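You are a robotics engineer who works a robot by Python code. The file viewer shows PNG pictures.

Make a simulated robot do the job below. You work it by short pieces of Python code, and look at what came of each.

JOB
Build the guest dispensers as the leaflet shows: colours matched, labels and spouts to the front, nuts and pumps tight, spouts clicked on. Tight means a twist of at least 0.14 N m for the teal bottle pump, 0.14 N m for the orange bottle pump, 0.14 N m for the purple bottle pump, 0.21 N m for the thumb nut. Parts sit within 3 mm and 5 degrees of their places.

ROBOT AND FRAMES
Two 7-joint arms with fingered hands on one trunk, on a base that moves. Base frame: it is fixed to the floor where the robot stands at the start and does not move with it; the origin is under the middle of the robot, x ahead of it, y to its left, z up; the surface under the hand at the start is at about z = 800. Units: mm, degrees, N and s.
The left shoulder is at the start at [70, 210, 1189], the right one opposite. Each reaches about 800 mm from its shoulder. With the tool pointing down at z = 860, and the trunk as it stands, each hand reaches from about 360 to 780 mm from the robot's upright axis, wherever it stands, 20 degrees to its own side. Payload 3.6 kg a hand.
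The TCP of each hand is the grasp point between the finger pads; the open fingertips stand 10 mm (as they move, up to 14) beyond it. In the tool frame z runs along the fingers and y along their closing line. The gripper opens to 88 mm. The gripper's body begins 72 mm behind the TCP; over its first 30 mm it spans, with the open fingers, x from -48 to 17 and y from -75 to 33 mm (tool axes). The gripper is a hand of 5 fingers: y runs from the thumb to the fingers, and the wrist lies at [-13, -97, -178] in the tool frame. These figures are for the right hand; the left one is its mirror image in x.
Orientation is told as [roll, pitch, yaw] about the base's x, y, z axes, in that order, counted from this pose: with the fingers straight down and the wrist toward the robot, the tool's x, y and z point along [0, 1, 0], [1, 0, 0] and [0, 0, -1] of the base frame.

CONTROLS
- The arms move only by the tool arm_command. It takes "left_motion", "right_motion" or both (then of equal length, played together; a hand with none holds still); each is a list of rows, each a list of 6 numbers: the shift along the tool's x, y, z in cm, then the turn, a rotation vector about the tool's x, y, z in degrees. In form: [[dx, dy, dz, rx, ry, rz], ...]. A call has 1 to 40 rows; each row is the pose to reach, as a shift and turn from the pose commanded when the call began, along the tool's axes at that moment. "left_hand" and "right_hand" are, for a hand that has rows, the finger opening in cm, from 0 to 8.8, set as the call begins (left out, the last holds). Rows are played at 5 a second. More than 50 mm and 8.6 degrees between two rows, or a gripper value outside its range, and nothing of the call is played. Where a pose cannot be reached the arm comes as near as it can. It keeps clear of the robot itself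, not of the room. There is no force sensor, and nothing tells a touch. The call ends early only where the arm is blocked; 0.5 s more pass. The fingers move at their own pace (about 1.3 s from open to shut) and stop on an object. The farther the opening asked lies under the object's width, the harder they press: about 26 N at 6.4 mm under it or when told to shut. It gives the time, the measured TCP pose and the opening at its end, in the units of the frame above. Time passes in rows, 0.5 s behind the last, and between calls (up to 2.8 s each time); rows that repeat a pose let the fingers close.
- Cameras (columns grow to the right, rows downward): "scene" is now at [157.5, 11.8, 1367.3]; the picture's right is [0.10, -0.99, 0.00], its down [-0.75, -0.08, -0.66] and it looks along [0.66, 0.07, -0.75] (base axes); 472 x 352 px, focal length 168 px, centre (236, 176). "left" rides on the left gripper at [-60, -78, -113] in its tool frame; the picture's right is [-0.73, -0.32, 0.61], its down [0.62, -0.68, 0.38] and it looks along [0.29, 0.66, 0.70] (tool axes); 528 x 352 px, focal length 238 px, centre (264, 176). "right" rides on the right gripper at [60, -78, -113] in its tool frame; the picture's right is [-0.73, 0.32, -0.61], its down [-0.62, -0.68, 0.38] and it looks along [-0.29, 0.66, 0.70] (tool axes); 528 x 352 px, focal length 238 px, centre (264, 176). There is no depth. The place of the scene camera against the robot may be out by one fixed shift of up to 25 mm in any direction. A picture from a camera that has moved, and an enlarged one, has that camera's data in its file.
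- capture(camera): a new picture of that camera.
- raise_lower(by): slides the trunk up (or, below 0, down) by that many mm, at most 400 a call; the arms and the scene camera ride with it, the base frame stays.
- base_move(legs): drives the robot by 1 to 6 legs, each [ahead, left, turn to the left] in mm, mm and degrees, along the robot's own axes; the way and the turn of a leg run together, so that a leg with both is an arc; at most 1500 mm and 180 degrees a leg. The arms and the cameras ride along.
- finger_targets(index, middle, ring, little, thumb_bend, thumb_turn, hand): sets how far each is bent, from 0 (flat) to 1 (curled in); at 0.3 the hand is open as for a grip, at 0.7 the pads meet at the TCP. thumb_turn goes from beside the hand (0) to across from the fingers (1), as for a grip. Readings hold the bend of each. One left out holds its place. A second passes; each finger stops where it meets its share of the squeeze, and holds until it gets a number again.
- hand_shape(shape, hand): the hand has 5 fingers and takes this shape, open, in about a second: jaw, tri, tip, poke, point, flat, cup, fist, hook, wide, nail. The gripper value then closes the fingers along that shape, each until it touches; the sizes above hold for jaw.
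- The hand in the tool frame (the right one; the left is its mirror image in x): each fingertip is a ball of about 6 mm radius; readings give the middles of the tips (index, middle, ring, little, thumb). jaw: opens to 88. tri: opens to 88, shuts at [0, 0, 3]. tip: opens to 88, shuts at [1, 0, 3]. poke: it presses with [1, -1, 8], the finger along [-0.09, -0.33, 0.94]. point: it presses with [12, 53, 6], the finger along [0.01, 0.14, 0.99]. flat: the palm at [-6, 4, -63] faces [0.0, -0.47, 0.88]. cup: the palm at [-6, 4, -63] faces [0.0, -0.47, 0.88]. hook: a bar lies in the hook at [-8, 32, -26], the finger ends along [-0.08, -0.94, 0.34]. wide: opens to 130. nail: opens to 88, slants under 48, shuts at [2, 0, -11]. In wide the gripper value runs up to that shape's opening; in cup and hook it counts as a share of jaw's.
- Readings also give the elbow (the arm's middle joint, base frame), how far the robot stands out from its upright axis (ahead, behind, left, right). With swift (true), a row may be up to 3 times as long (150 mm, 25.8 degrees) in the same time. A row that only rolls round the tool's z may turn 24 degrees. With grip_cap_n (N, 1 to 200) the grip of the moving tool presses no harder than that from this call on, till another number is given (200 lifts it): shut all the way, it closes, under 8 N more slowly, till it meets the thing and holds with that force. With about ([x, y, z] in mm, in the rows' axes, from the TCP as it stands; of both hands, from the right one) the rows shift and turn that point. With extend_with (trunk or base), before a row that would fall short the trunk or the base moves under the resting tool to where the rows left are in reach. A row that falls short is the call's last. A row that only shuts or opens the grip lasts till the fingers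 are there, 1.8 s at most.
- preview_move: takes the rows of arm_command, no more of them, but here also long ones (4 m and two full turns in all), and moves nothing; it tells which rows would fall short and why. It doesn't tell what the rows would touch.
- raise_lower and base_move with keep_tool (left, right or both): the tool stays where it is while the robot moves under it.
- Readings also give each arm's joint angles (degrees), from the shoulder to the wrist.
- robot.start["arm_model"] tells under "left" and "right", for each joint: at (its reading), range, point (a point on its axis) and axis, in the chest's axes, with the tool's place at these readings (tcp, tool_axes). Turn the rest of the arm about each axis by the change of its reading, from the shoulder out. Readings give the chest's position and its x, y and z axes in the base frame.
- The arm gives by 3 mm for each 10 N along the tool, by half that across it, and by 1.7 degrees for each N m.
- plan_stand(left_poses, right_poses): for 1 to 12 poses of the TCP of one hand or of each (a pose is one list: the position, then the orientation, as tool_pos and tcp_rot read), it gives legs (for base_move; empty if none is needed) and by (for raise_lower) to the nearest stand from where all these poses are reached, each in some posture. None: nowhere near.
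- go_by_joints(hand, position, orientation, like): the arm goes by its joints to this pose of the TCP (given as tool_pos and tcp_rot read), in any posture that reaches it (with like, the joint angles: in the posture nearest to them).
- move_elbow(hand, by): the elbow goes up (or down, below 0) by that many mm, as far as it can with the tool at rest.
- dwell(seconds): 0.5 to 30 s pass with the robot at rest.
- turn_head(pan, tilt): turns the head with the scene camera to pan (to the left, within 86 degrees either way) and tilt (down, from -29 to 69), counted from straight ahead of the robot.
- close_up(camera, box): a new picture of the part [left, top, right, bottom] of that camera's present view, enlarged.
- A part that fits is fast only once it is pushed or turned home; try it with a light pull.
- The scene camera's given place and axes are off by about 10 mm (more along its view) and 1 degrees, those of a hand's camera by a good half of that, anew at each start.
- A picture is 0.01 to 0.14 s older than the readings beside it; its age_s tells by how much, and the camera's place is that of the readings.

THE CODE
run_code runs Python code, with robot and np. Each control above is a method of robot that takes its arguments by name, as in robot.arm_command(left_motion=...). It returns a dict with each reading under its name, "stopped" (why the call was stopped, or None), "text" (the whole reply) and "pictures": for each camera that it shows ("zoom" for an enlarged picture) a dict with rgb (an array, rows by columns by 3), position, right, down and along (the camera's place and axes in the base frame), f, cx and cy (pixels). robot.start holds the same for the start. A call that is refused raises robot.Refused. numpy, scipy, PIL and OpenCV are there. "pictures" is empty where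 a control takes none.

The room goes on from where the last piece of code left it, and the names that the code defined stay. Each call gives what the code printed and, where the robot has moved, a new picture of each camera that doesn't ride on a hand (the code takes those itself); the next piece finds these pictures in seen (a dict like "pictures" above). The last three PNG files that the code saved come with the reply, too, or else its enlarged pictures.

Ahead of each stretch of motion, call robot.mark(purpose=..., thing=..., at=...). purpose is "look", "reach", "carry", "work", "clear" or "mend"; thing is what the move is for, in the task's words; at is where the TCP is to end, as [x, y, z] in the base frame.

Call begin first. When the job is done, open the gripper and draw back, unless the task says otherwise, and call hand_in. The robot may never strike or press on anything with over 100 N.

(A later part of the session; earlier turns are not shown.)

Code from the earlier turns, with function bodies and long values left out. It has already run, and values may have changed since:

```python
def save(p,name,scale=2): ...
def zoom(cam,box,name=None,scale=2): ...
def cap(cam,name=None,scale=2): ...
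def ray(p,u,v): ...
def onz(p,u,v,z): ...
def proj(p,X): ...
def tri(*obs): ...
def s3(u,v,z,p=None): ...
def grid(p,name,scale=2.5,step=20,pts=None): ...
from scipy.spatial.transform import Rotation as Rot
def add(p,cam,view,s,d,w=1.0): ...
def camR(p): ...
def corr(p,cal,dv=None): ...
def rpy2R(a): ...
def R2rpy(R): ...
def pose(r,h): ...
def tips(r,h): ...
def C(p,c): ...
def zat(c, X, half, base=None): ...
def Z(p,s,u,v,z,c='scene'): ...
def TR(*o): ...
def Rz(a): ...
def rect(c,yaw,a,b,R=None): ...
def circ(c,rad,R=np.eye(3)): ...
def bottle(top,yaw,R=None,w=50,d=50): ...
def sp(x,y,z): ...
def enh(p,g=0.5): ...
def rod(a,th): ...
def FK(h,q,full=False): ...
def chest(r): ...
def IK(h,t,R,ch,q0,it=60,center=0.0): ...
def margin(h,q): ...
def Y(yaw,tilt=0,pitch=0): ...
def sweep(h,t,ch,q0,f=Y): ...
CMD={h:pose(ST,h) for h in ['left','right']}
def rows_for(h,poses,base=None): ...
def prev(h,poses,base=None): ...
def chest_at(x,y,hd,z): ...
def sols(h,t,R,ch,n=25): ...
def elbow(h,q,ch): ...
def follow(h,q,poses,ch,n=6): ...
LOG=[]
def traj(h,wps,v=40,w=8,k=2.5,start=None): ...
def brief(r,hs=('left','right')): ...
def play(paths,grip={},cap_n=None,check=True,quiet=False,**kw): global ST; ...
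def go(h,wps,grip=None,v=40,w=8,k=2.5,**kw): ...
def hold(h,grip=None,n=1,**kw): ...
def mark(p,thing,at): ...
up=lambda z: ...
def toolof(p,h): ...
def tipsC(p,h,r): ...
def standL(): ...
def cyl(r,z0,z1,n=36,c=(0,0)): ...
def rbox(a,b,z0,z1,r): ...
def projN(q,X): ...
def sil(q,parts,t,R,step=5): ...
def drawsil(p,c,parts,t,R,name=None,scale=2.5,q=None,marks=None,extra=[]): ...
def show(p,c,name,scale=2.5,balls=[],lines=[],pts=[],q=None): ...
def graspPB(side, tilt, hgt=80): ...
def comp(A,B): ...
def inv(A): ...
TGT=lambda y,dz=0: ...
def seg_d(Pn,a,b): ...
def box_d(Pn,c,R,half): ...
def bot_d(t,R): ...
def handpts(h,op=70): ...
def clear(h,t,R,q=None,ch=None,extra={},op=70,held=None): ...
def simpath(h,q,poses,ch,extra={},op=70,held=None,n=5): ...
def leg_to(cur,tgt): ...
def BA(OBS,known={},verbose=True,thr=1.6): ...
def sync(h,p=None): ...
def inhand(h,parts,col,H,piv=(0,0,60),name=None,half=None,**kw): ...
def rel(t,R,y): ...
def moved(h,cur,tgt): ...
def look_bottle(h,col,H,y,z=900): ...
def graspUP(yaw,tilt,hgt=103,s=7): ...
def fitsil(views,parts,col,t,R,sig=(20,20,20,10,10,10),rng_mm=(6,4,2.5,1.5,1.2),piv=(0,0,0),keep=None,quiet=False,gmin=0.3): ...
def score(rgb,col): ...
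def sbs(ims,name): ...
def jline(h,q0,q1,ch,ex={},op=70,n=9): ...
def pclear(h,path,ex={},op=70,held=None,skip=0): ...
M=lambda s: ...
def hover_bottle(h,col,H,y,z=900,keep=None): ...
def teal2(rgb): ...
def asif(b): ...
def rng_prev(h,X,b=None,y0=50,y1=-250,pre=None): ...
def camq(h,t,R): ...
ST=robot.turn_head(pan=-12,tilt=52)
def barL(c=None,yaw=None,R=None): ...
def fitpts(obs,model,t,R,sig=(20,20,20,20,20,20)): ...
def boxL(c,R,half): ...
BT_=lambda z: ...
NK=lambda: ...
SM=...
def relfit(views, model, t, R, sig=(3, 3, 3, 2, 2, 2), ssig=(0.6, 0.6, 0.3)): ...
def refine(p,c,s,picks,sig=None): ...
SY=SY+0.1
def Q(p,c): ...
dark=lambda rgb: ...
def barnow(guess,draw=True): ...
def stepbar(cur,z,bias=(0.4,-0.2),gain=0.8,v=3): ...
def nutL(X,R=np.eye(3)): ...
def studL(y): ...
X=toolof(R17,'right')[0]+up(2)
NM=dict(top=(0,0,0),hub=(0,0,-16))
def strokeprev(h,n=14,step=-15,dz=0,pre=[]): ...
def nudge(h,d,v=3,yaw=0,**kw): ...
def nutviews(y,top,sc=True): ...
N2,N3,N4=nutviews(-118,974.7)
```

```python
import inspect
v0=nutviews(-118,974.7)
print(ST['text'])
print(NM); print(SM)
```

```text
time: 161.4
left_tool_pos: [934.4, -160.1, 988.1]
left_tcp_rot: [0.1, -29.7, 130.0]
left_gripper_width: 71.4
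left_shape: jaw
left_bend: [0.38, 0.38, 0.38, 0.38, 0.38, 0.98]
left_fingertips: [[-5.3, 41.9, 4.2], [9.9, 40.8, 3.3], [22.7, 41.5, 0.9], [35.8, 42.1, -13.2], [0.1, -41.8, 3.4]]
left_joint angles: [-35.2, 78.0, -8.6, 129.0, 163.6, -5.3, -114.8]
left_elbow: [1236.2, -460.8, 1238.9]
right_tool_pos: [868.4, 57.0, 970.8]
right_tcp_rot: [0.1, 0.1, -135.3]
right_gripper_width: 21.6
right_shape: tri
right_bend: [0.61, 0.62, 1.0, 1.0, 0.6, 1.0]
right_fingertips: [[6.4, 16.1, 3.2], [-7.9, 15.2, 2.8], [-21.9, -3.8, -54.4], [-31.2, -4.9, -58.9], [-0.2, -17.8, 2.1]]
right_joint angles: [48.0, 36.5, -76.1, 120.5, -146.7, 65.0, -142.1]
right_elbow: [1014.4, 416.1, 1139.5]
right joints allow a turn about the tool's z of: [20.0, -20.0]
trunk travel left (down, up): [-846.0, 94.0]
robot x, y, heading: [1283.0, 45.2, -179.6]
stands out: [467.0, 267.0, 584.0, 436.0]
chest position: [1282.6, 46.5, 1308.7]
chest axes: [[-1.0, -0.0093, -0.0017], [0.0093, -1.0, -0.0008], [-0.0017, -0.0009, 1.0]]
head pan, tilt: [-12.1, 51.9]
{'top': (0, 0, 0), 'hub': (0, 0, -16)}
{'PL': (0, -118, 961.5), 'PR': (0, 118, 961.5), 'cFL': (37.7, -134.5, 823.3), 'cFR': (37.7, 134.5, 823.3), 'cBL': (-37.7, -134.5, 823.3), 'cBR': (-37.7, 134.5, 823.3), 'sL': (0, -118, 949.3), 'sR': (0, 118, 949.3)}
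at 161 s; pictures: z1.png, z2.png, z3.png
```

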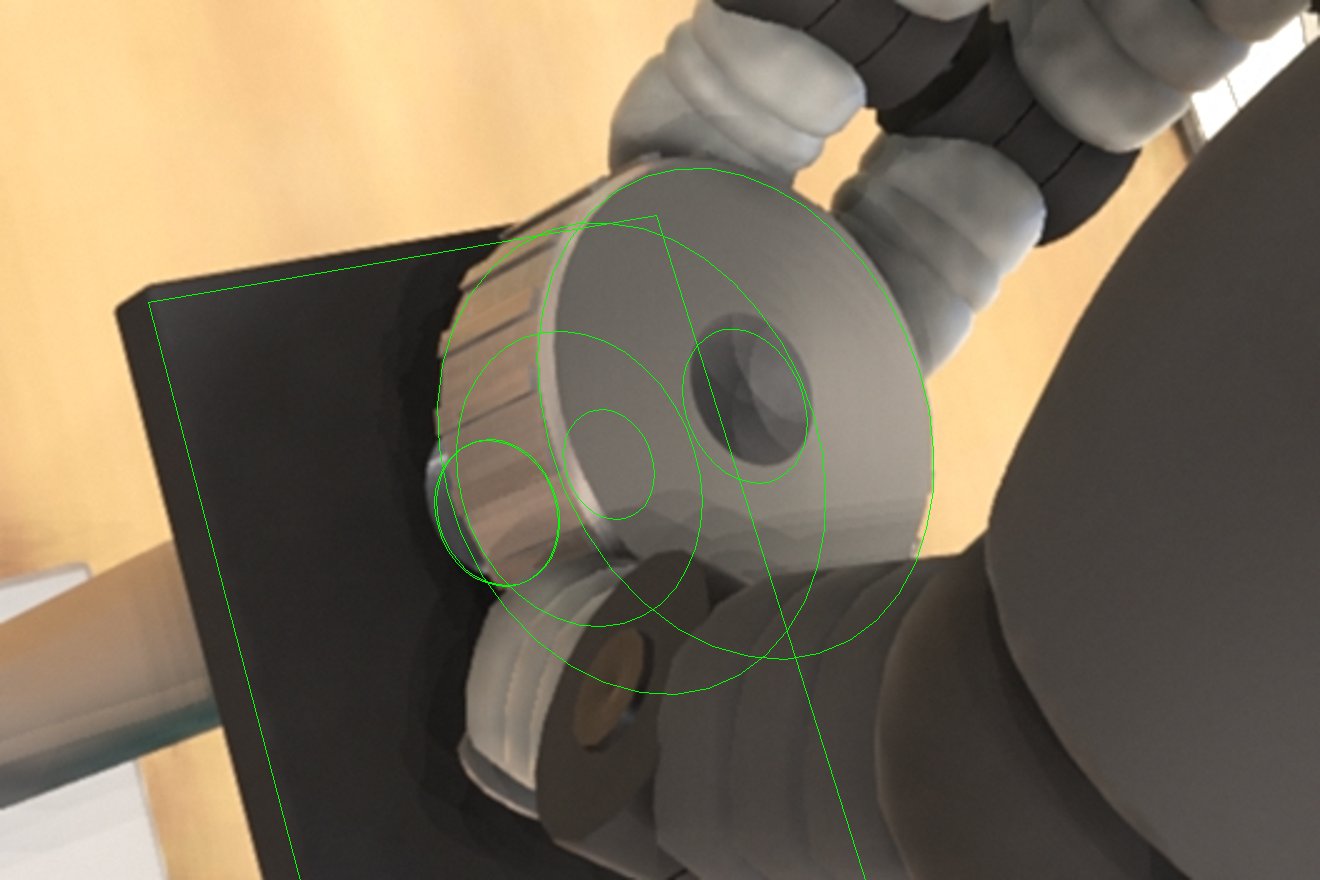

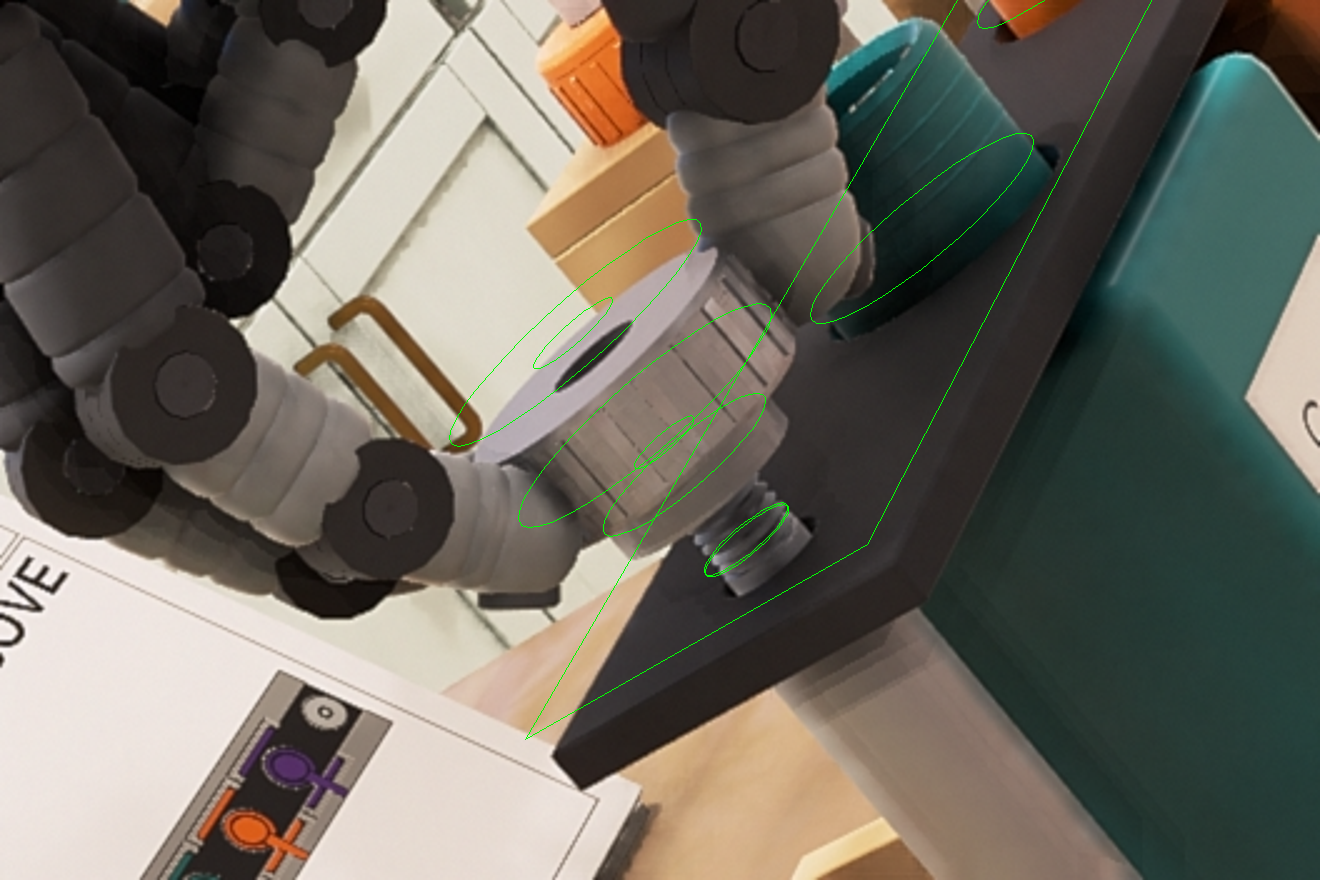

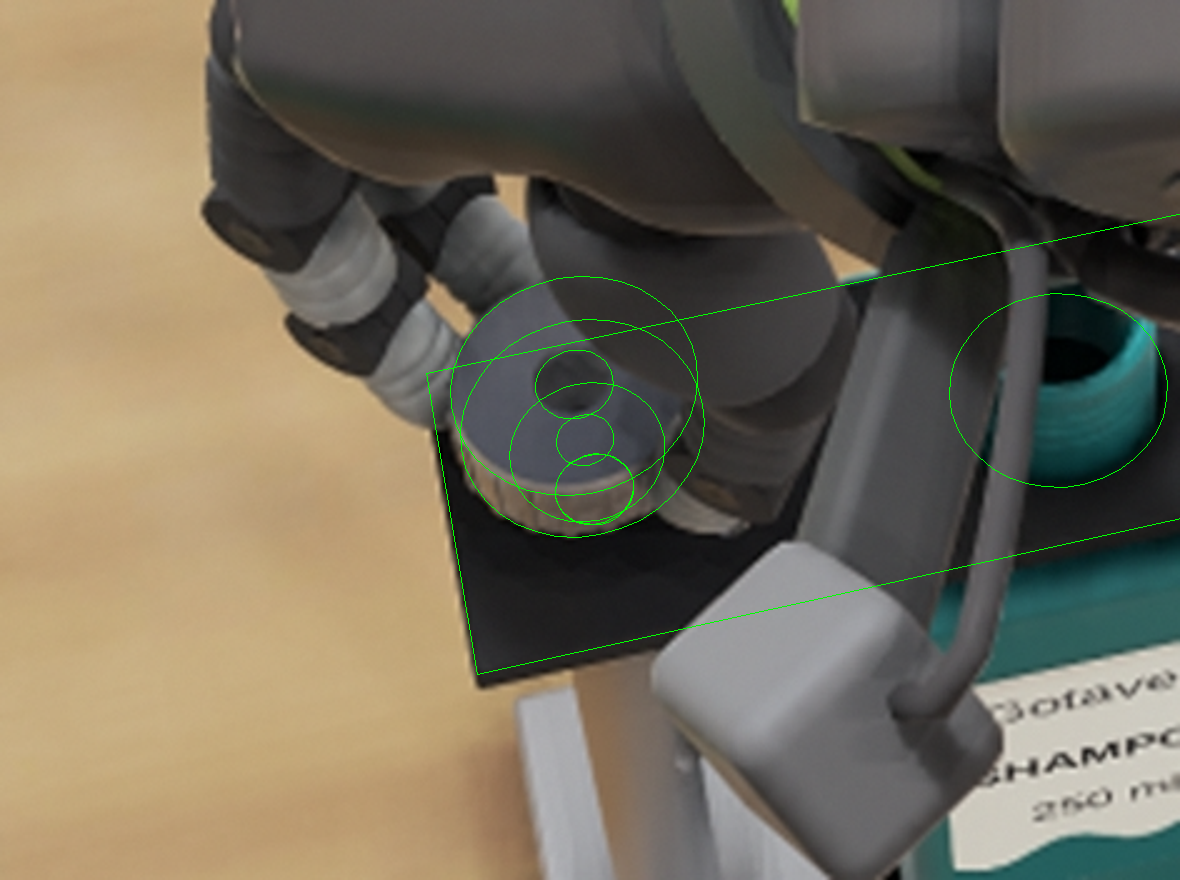

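```python
mark('work','thumb nut',sp(0,-118,968.8))
r=nudge('right',[0,0,-2],v=2)
v1=nutviews(-118,972.7)
```

```text
t=162.4 stopped=None
 right: [868.9  55.8 970.9] rpy [0.1, 0.1, -135.3] err [-0.8 -3.5  2.2] [-0.0, -0.14, -0.3] w=20.3 q=[48, 37, -76, 120, -147, 65, -142]
 right joints allow a turn about the tool's z of: [20.0, -20.0]
at 162 s; pictures: scene, z1.png, z2.png, z3.png
```

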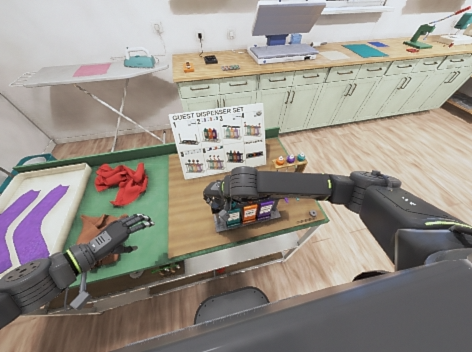

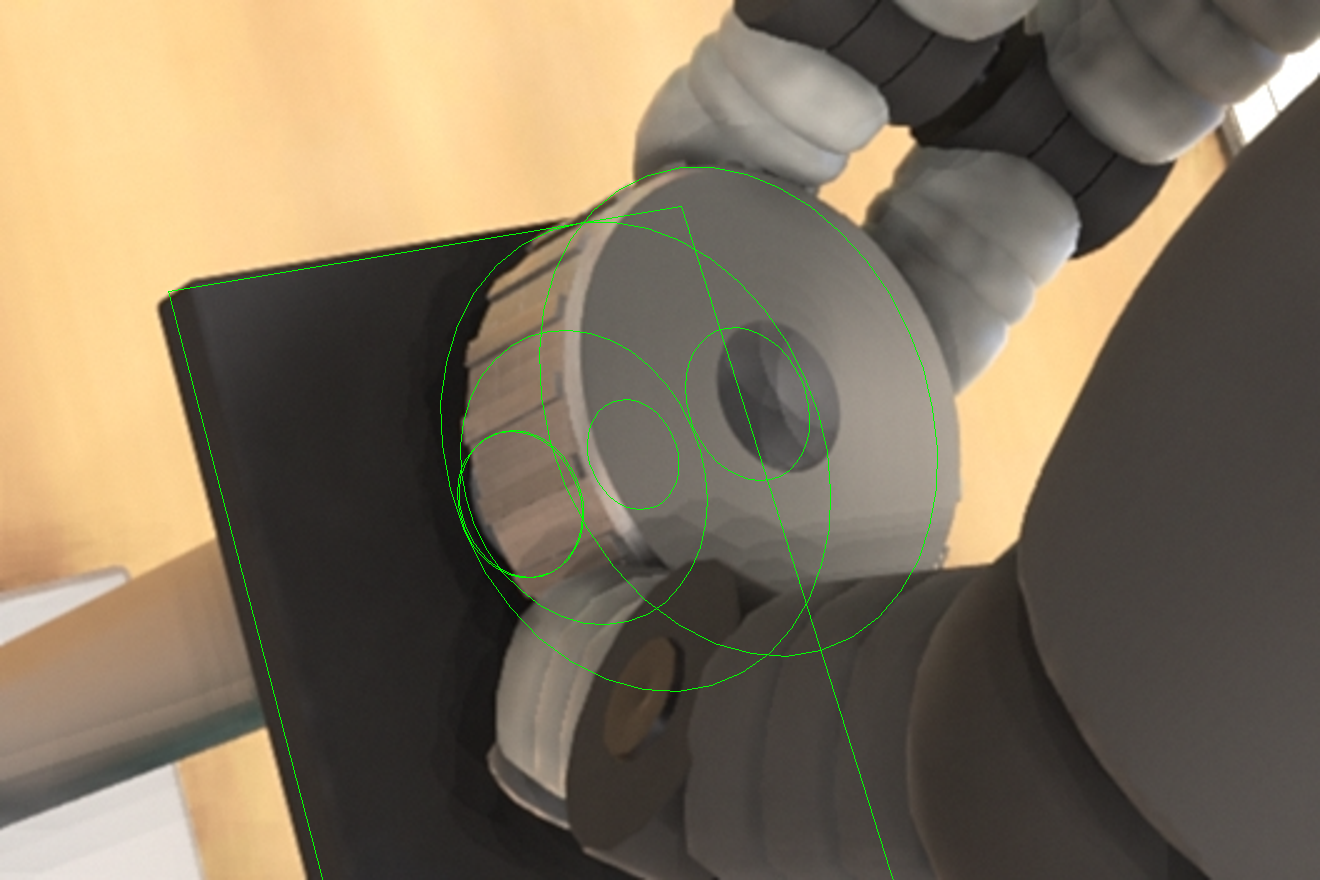

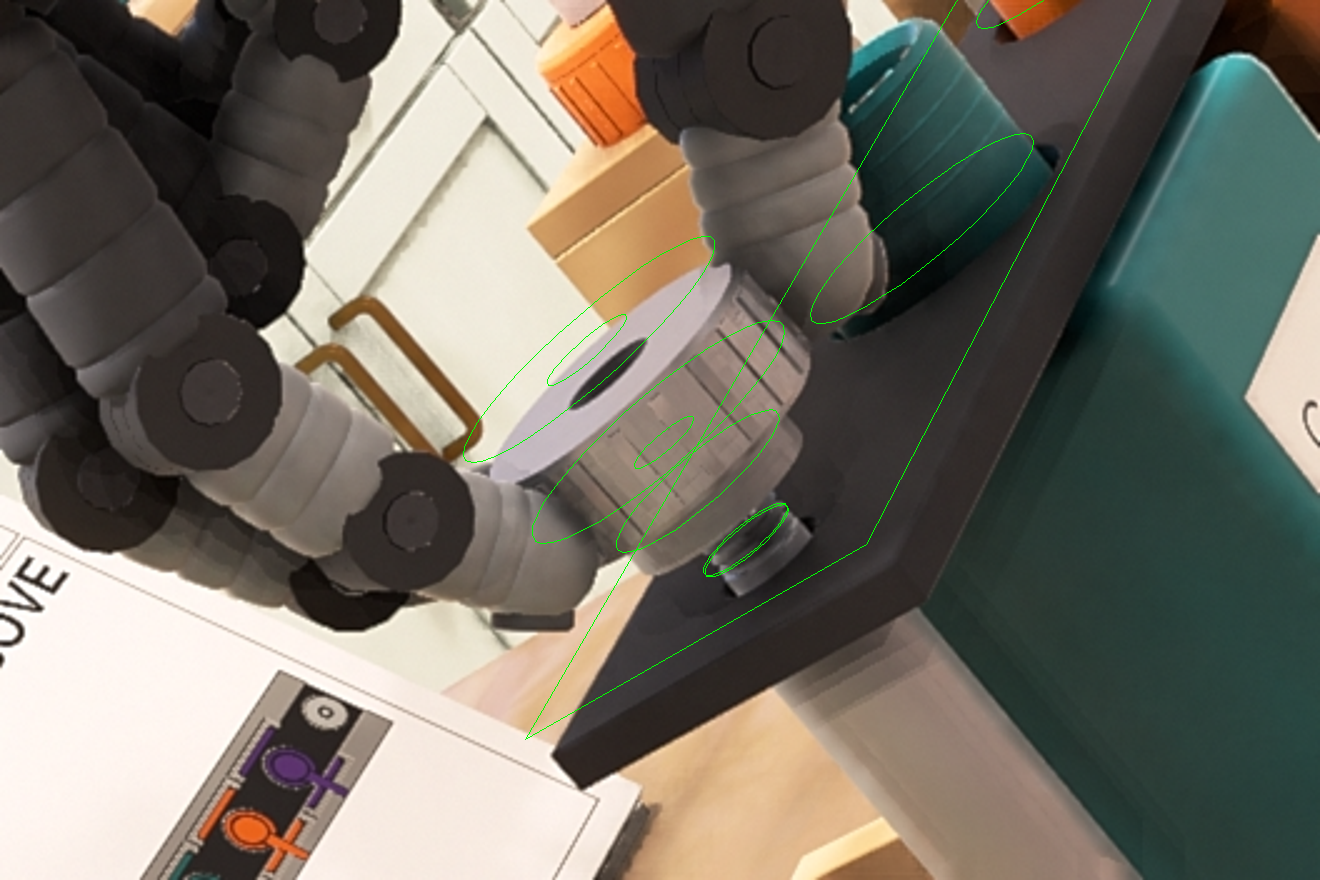

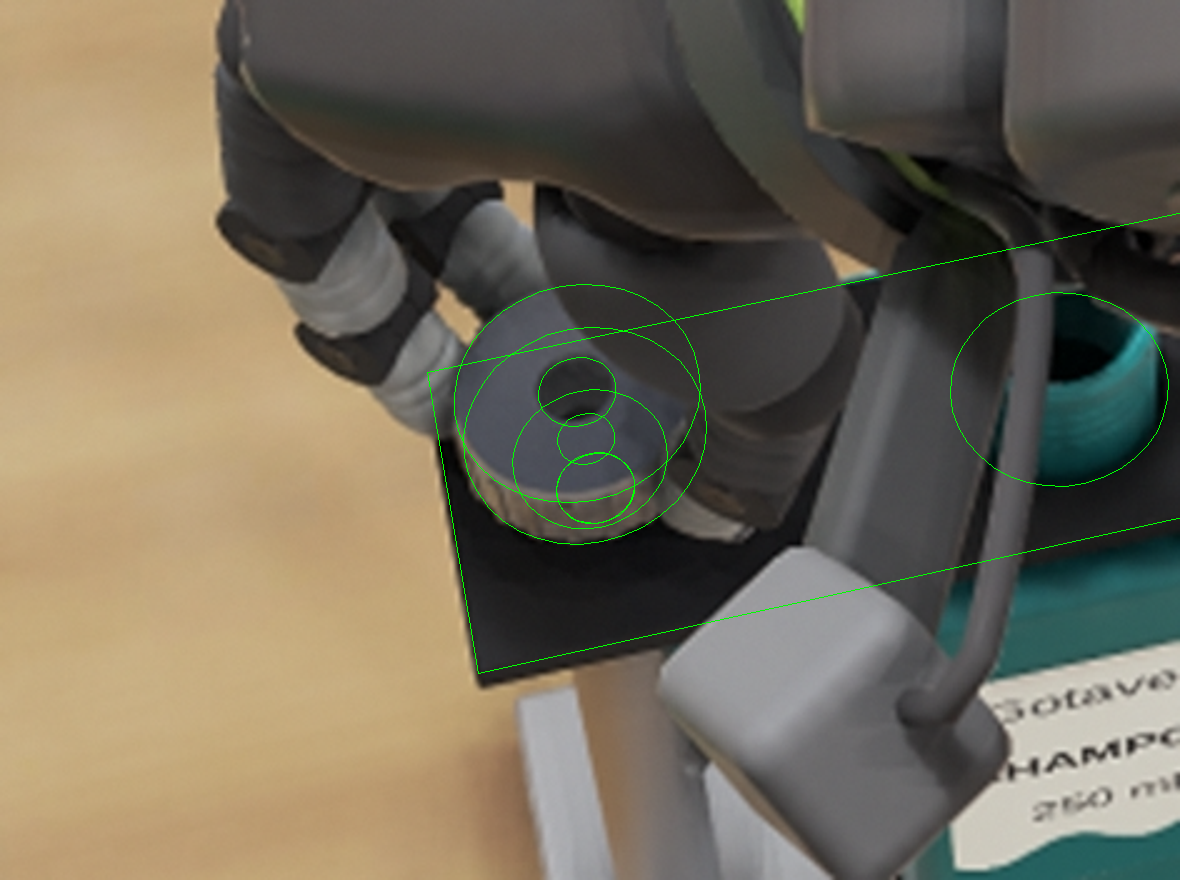

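```python
r=nudge('right',[0,0,-2.5],v=2)
v2=nutviews(-118,970.2)
```

```text
t=163.1 stopped=None
 right: [869.3  57.2 968.1] rpy [0.0, 0.1, -135.3] err [-0.4 -2.1  1.9] [0.07, -0.07, -0.3] w=20.3 q=[48, 37, -76, 120, -147, 64, -142]
 right joints allow a turn about the tool's z of: [20.0, -20.0]
at 163 s; pictures: scene, z1.png, z2.png, z3.png
```

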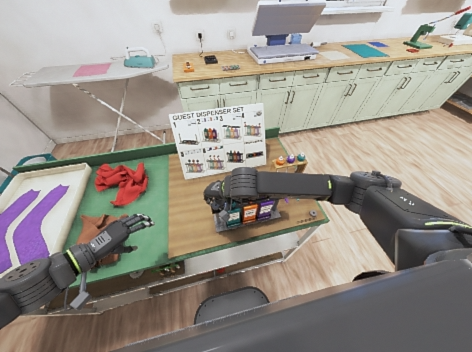

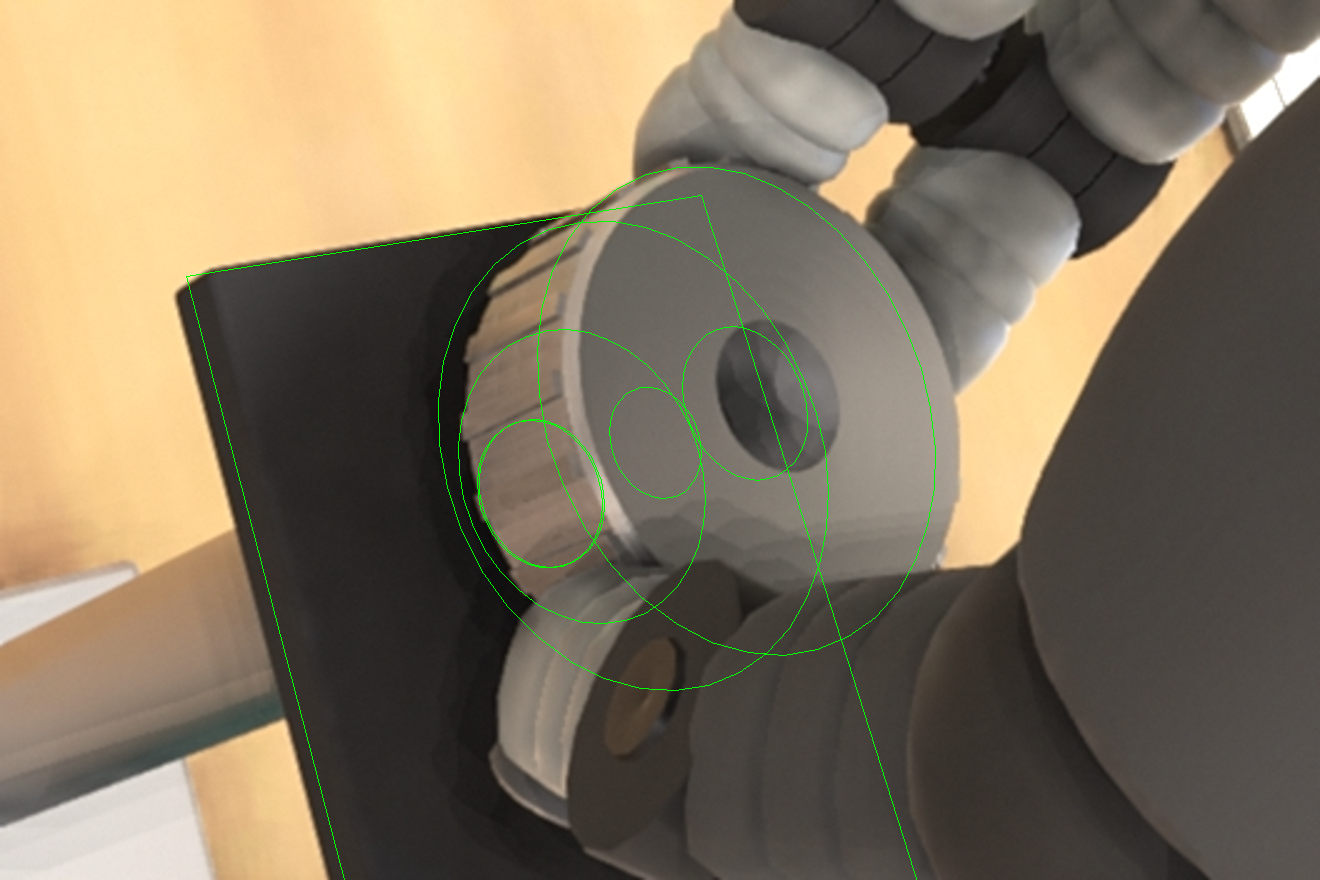

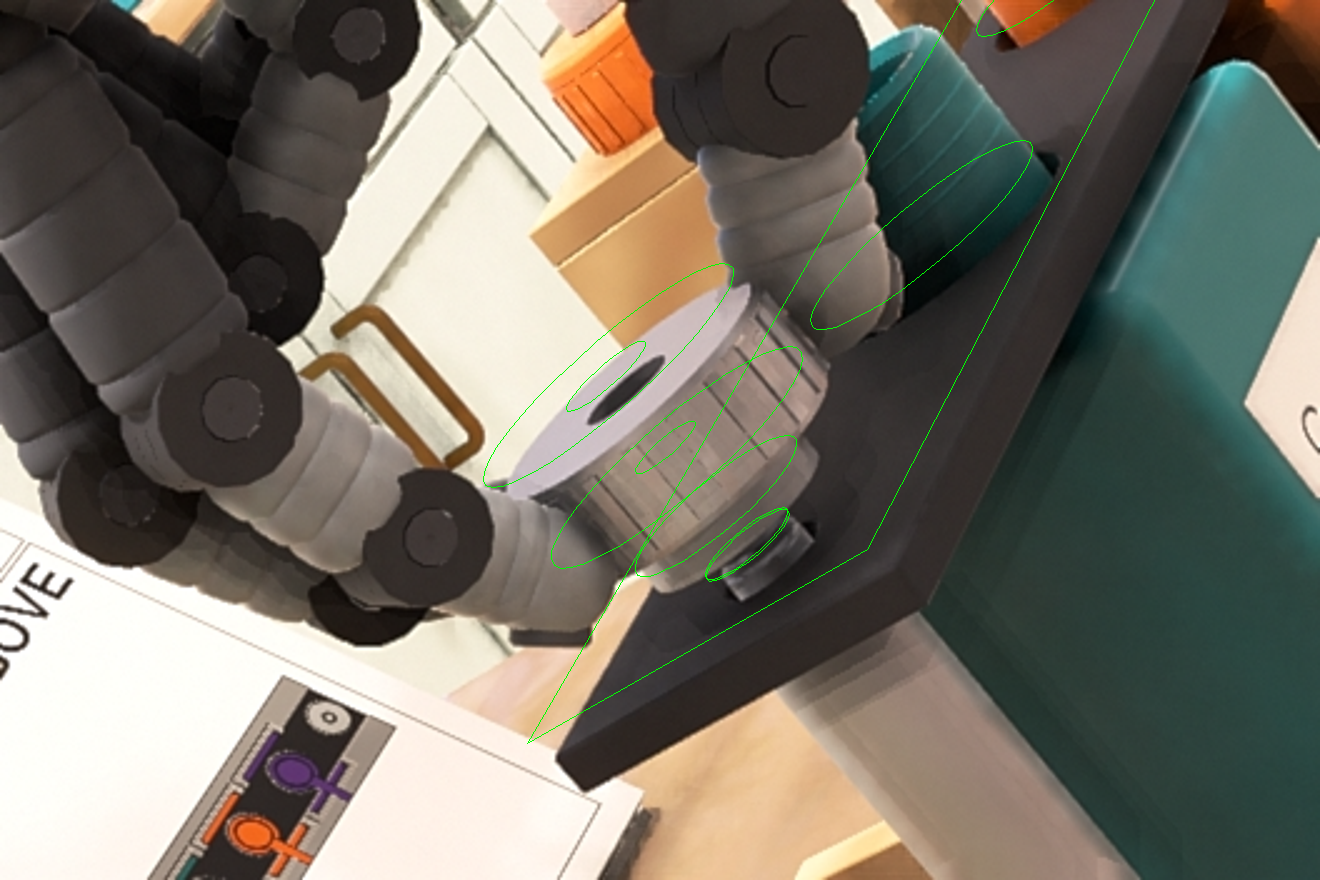

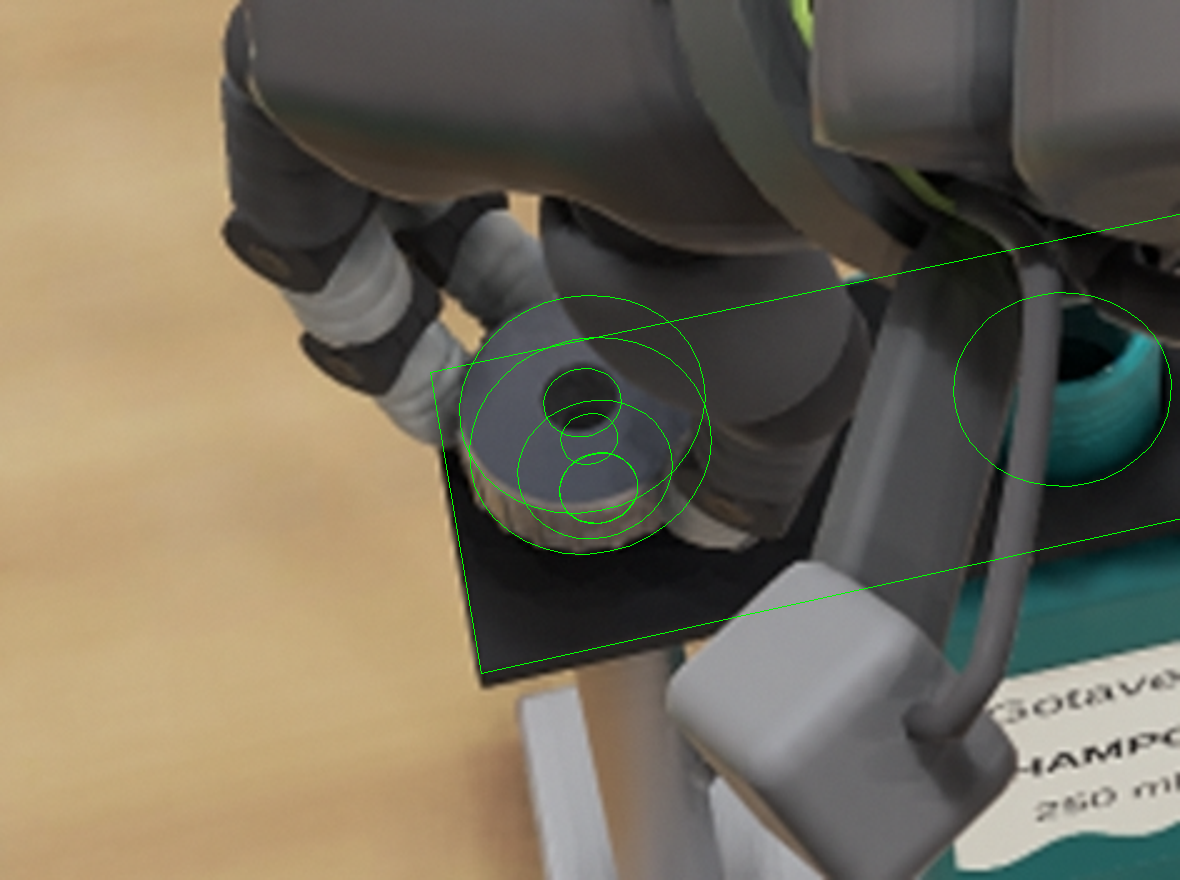

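```python
for cm,rd in LOG[-16:]:
    t,R=cm['right']; t2,R2=pose(rd,'right')
    print(rd['time'],t.round(1),'err',(t2-t).round(1),np.degrees(Rot.from_matrix(R2@R.T).as_rotvec()).round(2),rd['right_tcp_rot'],rd['right_gripper_width'],rd['chest position'],rd['chest axes'][2],np.round(rd['right_joint angles']).astype(int).tolist())
p=cap('right'); T=toolof(p,'right'); print(T[0], CMD['right'][0], sp(0,-118,0))
print(tips(ST,'right'))
print(strokeprev('right',12,-14))
```

```text
137.6 [864.1 175.4 982.5] err [-0.9  0.5 -1.6] [ 0.   0.1 -0.2] [-0.3, -0.3, -179.3] 34.0 [1283.0, 47.7, 1310.9] [-0.0018, -0.0006, 1.0] [88, 45, -122, 131, -154, 73, -74]
138.7 [865.8 175.3 976.6] err [-0.3  1.8 -1.1] [ 0.1 -0.3  0.1] [-0.3, 0.3, -178.7] 34.0 [1283.0, 47.7, 1310.9] [-0.0019, -0.0006, 1.0] [87, 45, -122, 131, -155, 72, -75]
140.2 [865.7 175.1 969.7] err [-0.2  1.  -1. ] [ 0.1 -0.4  0.3] [-0.3, 0.4, -178.7] 34.0 [1283.1, 47.7, 1310.9] [-0.0018, -0.0006, 1.0] [86, 44, -122, 130, -156, 72, -74]
141.6 [865.  174.9 961.5] err [-1.3  1.2 -0.2] [-0.  -0.3  0.1] [-0.2, 0.3, -179.0] 34.0 [1283.0, 47.7, 1310.9] [-0.0018, -0.0006, 1.0] [85, 44, -122, 129, -156, 72, -74]
143.6 [865.5 174.9 954. ] err [-1.7 -1.   0.5] [-0.  -0.3  0. ] [-0.2, 0.3, -179.1] 33.8 [1283.2, 47.8, 1311.0] [-0.0017, -0.0005, 1.0] [84, 43, -122, 128, -158, 71, -73]
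145.4 [865.5 174.9 954. ] err [-1.8 -1.3  0.1] [-0.  -0.3  0. ] [-0.2, 0.3, -179.1] 56.8 [1283.1, 47.6, 1310.9] [-0.0018, -0.0006, 1.0] [84, 43, -122, 128, -158, 71, -73]
146.6 [864.3 177.8 984.1] err [ 0.4  2.4 -2. ] [-0. -0.  0.] [-0.2, 0.3, -179.1] 56.6 [1283.0, 48.0, 1309.8] [-0.0017, -0.0005, 1.0] [89, 45, -122, 132, -153, 72, -74]
150.0 [896.  375.7 860.2] err [ 0.5  1.5 -2.7] [-0.3  0.1  0.1] [0.3, -0.1, -174.9] 45.9 [1282.7, 47.6, 1310.7] [-0.001, 0.0, 1.0] [-9, 68, -32, 113, -164, 36, -125]
151.6 [895.4 376.2 826. ] err [-1.5  0.2 -1.1] [ 0.1 -0.1  0.1] [-0.1, 0.1, -174.9] 45.9 [1282.6, 47.5, 1310.8] [-0.0011, 0.0, 1.0] [-10, 61, -31, 106, -164, 35, -131]
153.9 [896.1 376.2 826.6] err [-0.4 -0.2 -0.4] [ 0.1 -0.1  0.1] [-0.1, 0.1, -174.9] 20.2 [1282.7, 47.5, 1310.8] [-0.001, 0.0, 1.0] [-10, 61, -31, 107, -164, 35, -131]
155.1 [896.1 376.2 842.6] err [-0.   0.9  0.1] [ 0.1 -0.1  0. ] [-0.1, 0.1, -175.0] 20.6 [1282.7, 47.6, 1310.8] [-0.001, 0.0, 1.0] [-11, 64, -30, 110, -163, 36, -130]
159.3 [869.4  56.8 981. ] err [ 0.4 -3.   1.6] [ 0.1 -0.1 -0.3] [0.0, 0.1, -135.3] 21.7 [1282.6, 46.4, 1308.8] [-0.0017, -0.0009, 1.0] [49, 36, -76, 122, -146, 67, -142]
160.4 [869.7  59.3 975.2] err [-0.1 -4.1  1.4] [ 0.1 -0.1 -0.4] [0.0, 0.2, -135.4] 21.9 [1282.6, 46.5, 1308.7] [-0.0017, -0.0008, 1.0] [48, 37, -76, 121, -146, 66, -142]
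161.4 [869.7  59.3 970.7] err [-1.3 -2.3  0.1] [-0.  -0.1 -0.3] [0.1, 0.1, -135.3] 21.6 [1282.6, 46.5, 1308.7] [-0.0017, -0.0009, 1.0] [48, 36, -76, 120, -147, 65, -142]
162.4 [869.7  59.3 968.7] err [-0.8 -3.5  2.2] [-0.  -0.1 -0.3] [0.1, 0.1, -135.3] 20.3 [1282.7, 46.3, 1308.7] [-0.0016, -0.001, 1.0] [48, 37, -76, 120, -147, 65, -142]
163.1 [869.7  59.3 966.2] err [-0.4 -2.1  1.9] [ 0.1 -0.1 -0.3] [0.0, 0.1, -135.3] 20.3 [1282.7, 45.9, 1308.8] [-0.0016, -0.0013, 1.0] [48, 37, -76, 120, -147, 64, -142]
[867.8  56.4 968.7] [869.7  59.3 966.2] [869.4  56.8   0. ]
[[ 862.7   40.8  964.8]
 [ 852.9   52.1  965.3]
 [ 856.5   75.4 1022.5]
 [ 850.8   82.8 1027. ]
 [ 881.8   69.9  966. ]]
every row is in reach
right fingertips at the last pose, as now bent (base frame): [[872.0, 75.0, 963.0], [884.0, 66.0, 964.0], [885.0, 43.0, 1022.0], [893.0, 37.0, 1026.0], [860.0, 43.0, 965.0]]
at 163 s; pictures: scene
```

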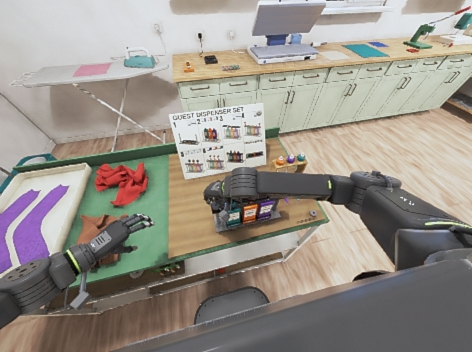

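```python
def trk(h='right',ref=None):
    p=cap(h); t,R=toolof(p,h); t2,R2=pose(ST,h); tm=(t+t2)/2
    yaw=np.degrees(np.arctan2(R2[1,1],R2[0,1]))%360
    print('yaw %.1f'%yaw,'actual',tm.round(1),'cmd',CMD[h][0].round(1),'err',(tm-CMD[h][0]).round(1),'w',ST[h+'_gripper_width'],'chest',ST['chest position'],ST['chest axes'][2][:2]); return tm
mark('work','thumb nut',sp(0,-118,967))
r=go('right',[(np.array([869.7,58.3,966.0]),Y(170))],w=10,k=1.5)
trk(); v3=nutviews(-118,970.5)
```

```text
t=165.1 stopped=None
 right: [868.2  57.3 967.4] rpy [-0.2, -0.1, 169.7] err [-1.5 -1.   1.4] [0.21, 0.06, -0.3] w=20.5 q=[92, 11, -126, 118, -137, 81, -47]
 right joints allow a turn about the tool's z of: [360.0, -90.0]
yaw 169.7 actual [868.4  57.8 967.7] cmd [869.7  58.3 966. ] err [-1.3 -0.5  1.7] w 20.5 chest [1282.7, 45.8, 1310.8] [-0.0019, -0.0011]
at 165 s; pictures: scene, z1.png, z2.png, z3.png
```

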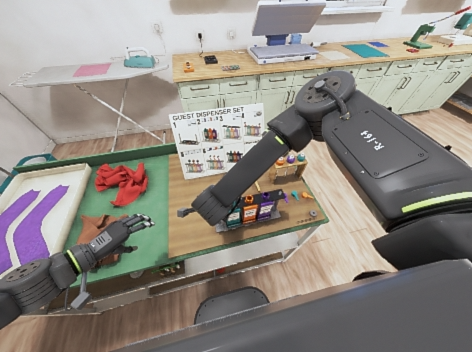

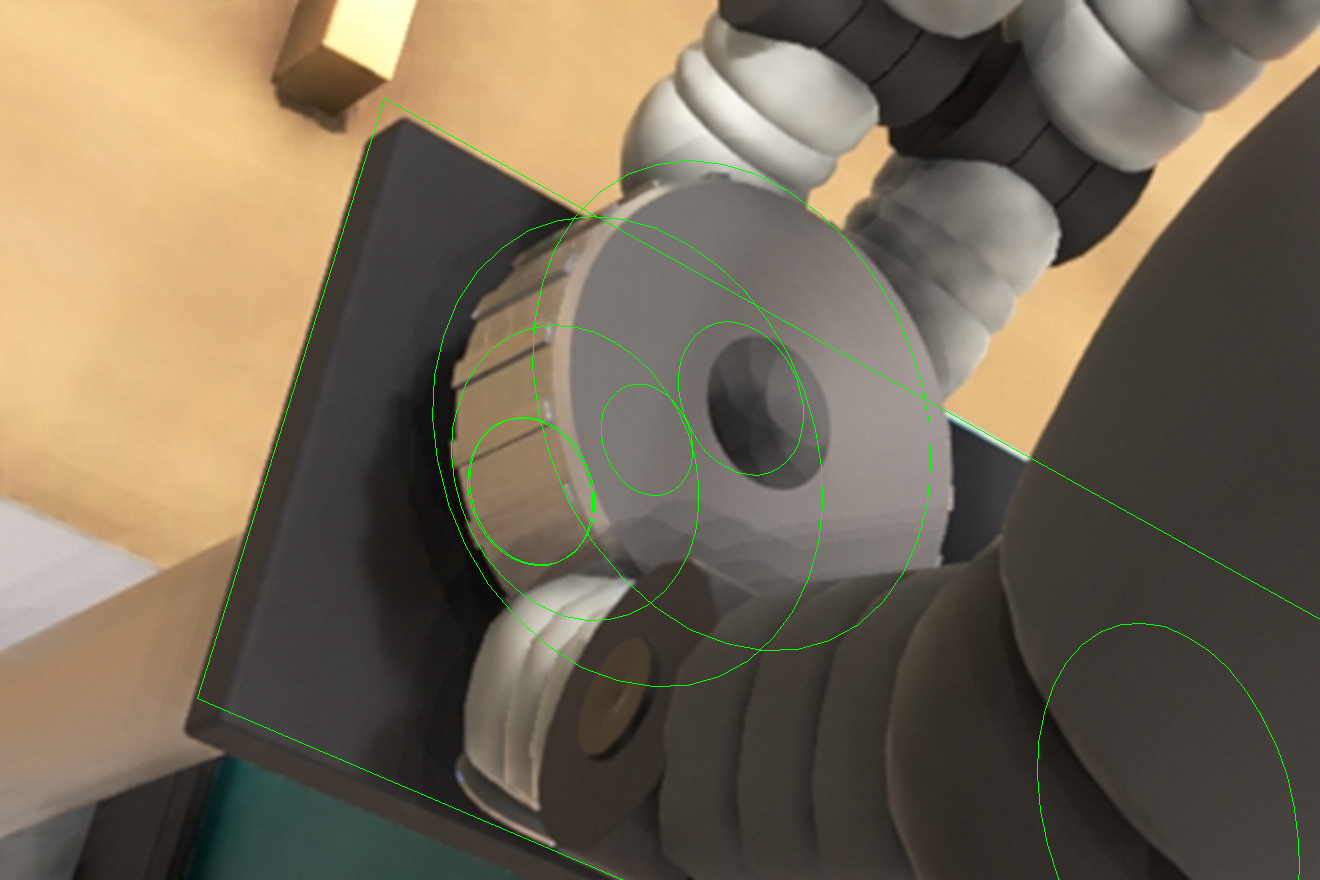

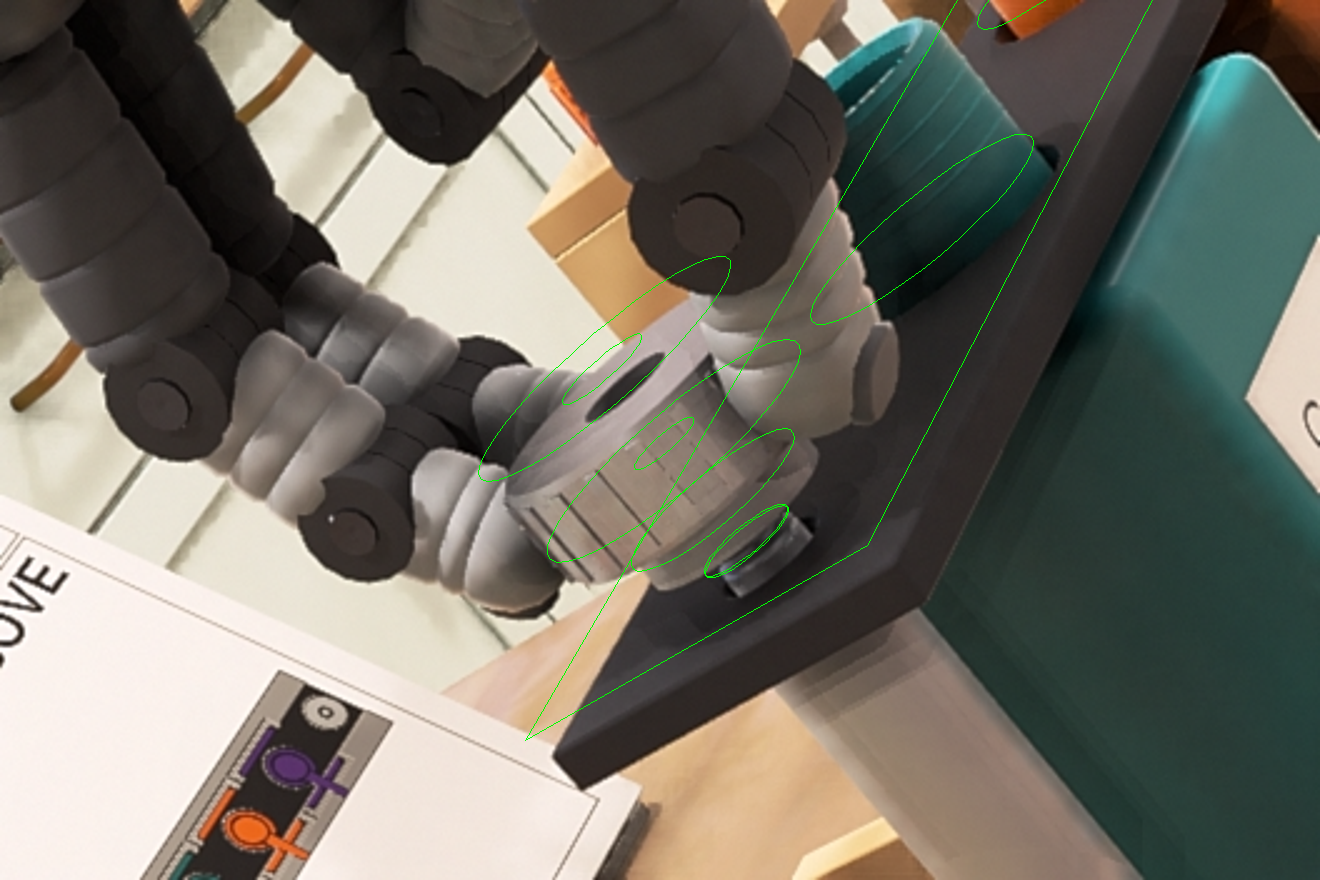

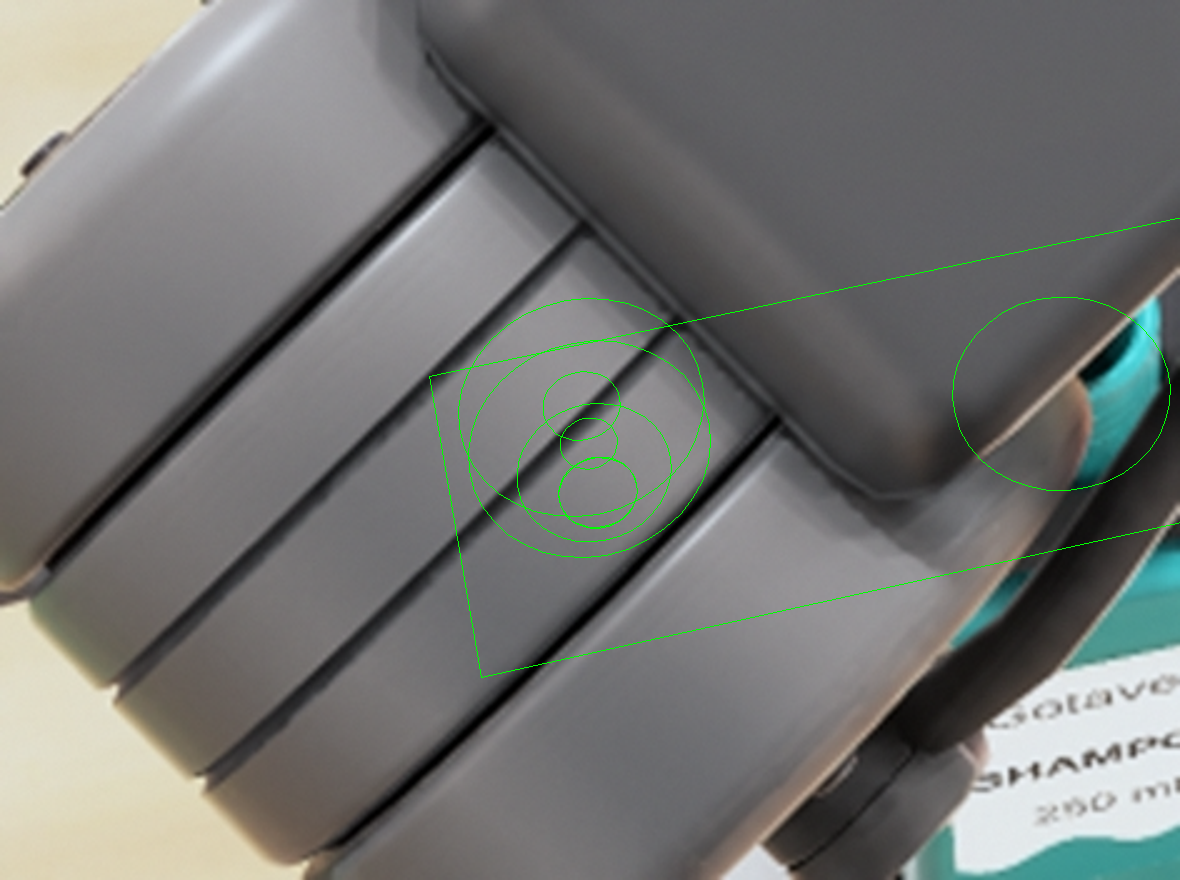

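```python
print(strokeprev('right',9,-13))
r=go('right',[(np.array([869.7,57.8,965.7]),Y(115))],w=10,k=1.5)
trk(); v4=nutviews(-118,970.5)
```

```text
every row is in reach
right fingertips at the last pose, as now bent (base frame): [[872.0, 73.0, 964.0], [884.0, 64.0, 964.0], [884.0, 41.0, 1022.0], [891.0, 34.0, 1026.0], [858.0, 43.0, 964.0]]
t=167.1 stopped=None
 right: [870.3  55.5 966.9] rpy [0.0, -0.2, 114.9] err [ 0.6 -2.3  1.2] [0.18, 0.08, -0.1] w=19.4 q=[101, -9, -132, 98, -92, 82, -10]
 right joints allow a turn about the tool's z of: [360.0, -150.0]
yaw 114.9 actual [870.2  56.4 967.3] cmd [869.7  57.8 965.7] err [ 0.5 -1.4  1.6] w 19.4 chest [1282.9, 46.2, 1308.8] [-0.0017, -0.0011]
at 167 s; pictures: scene, z1.png, z2.png, z3.png
```

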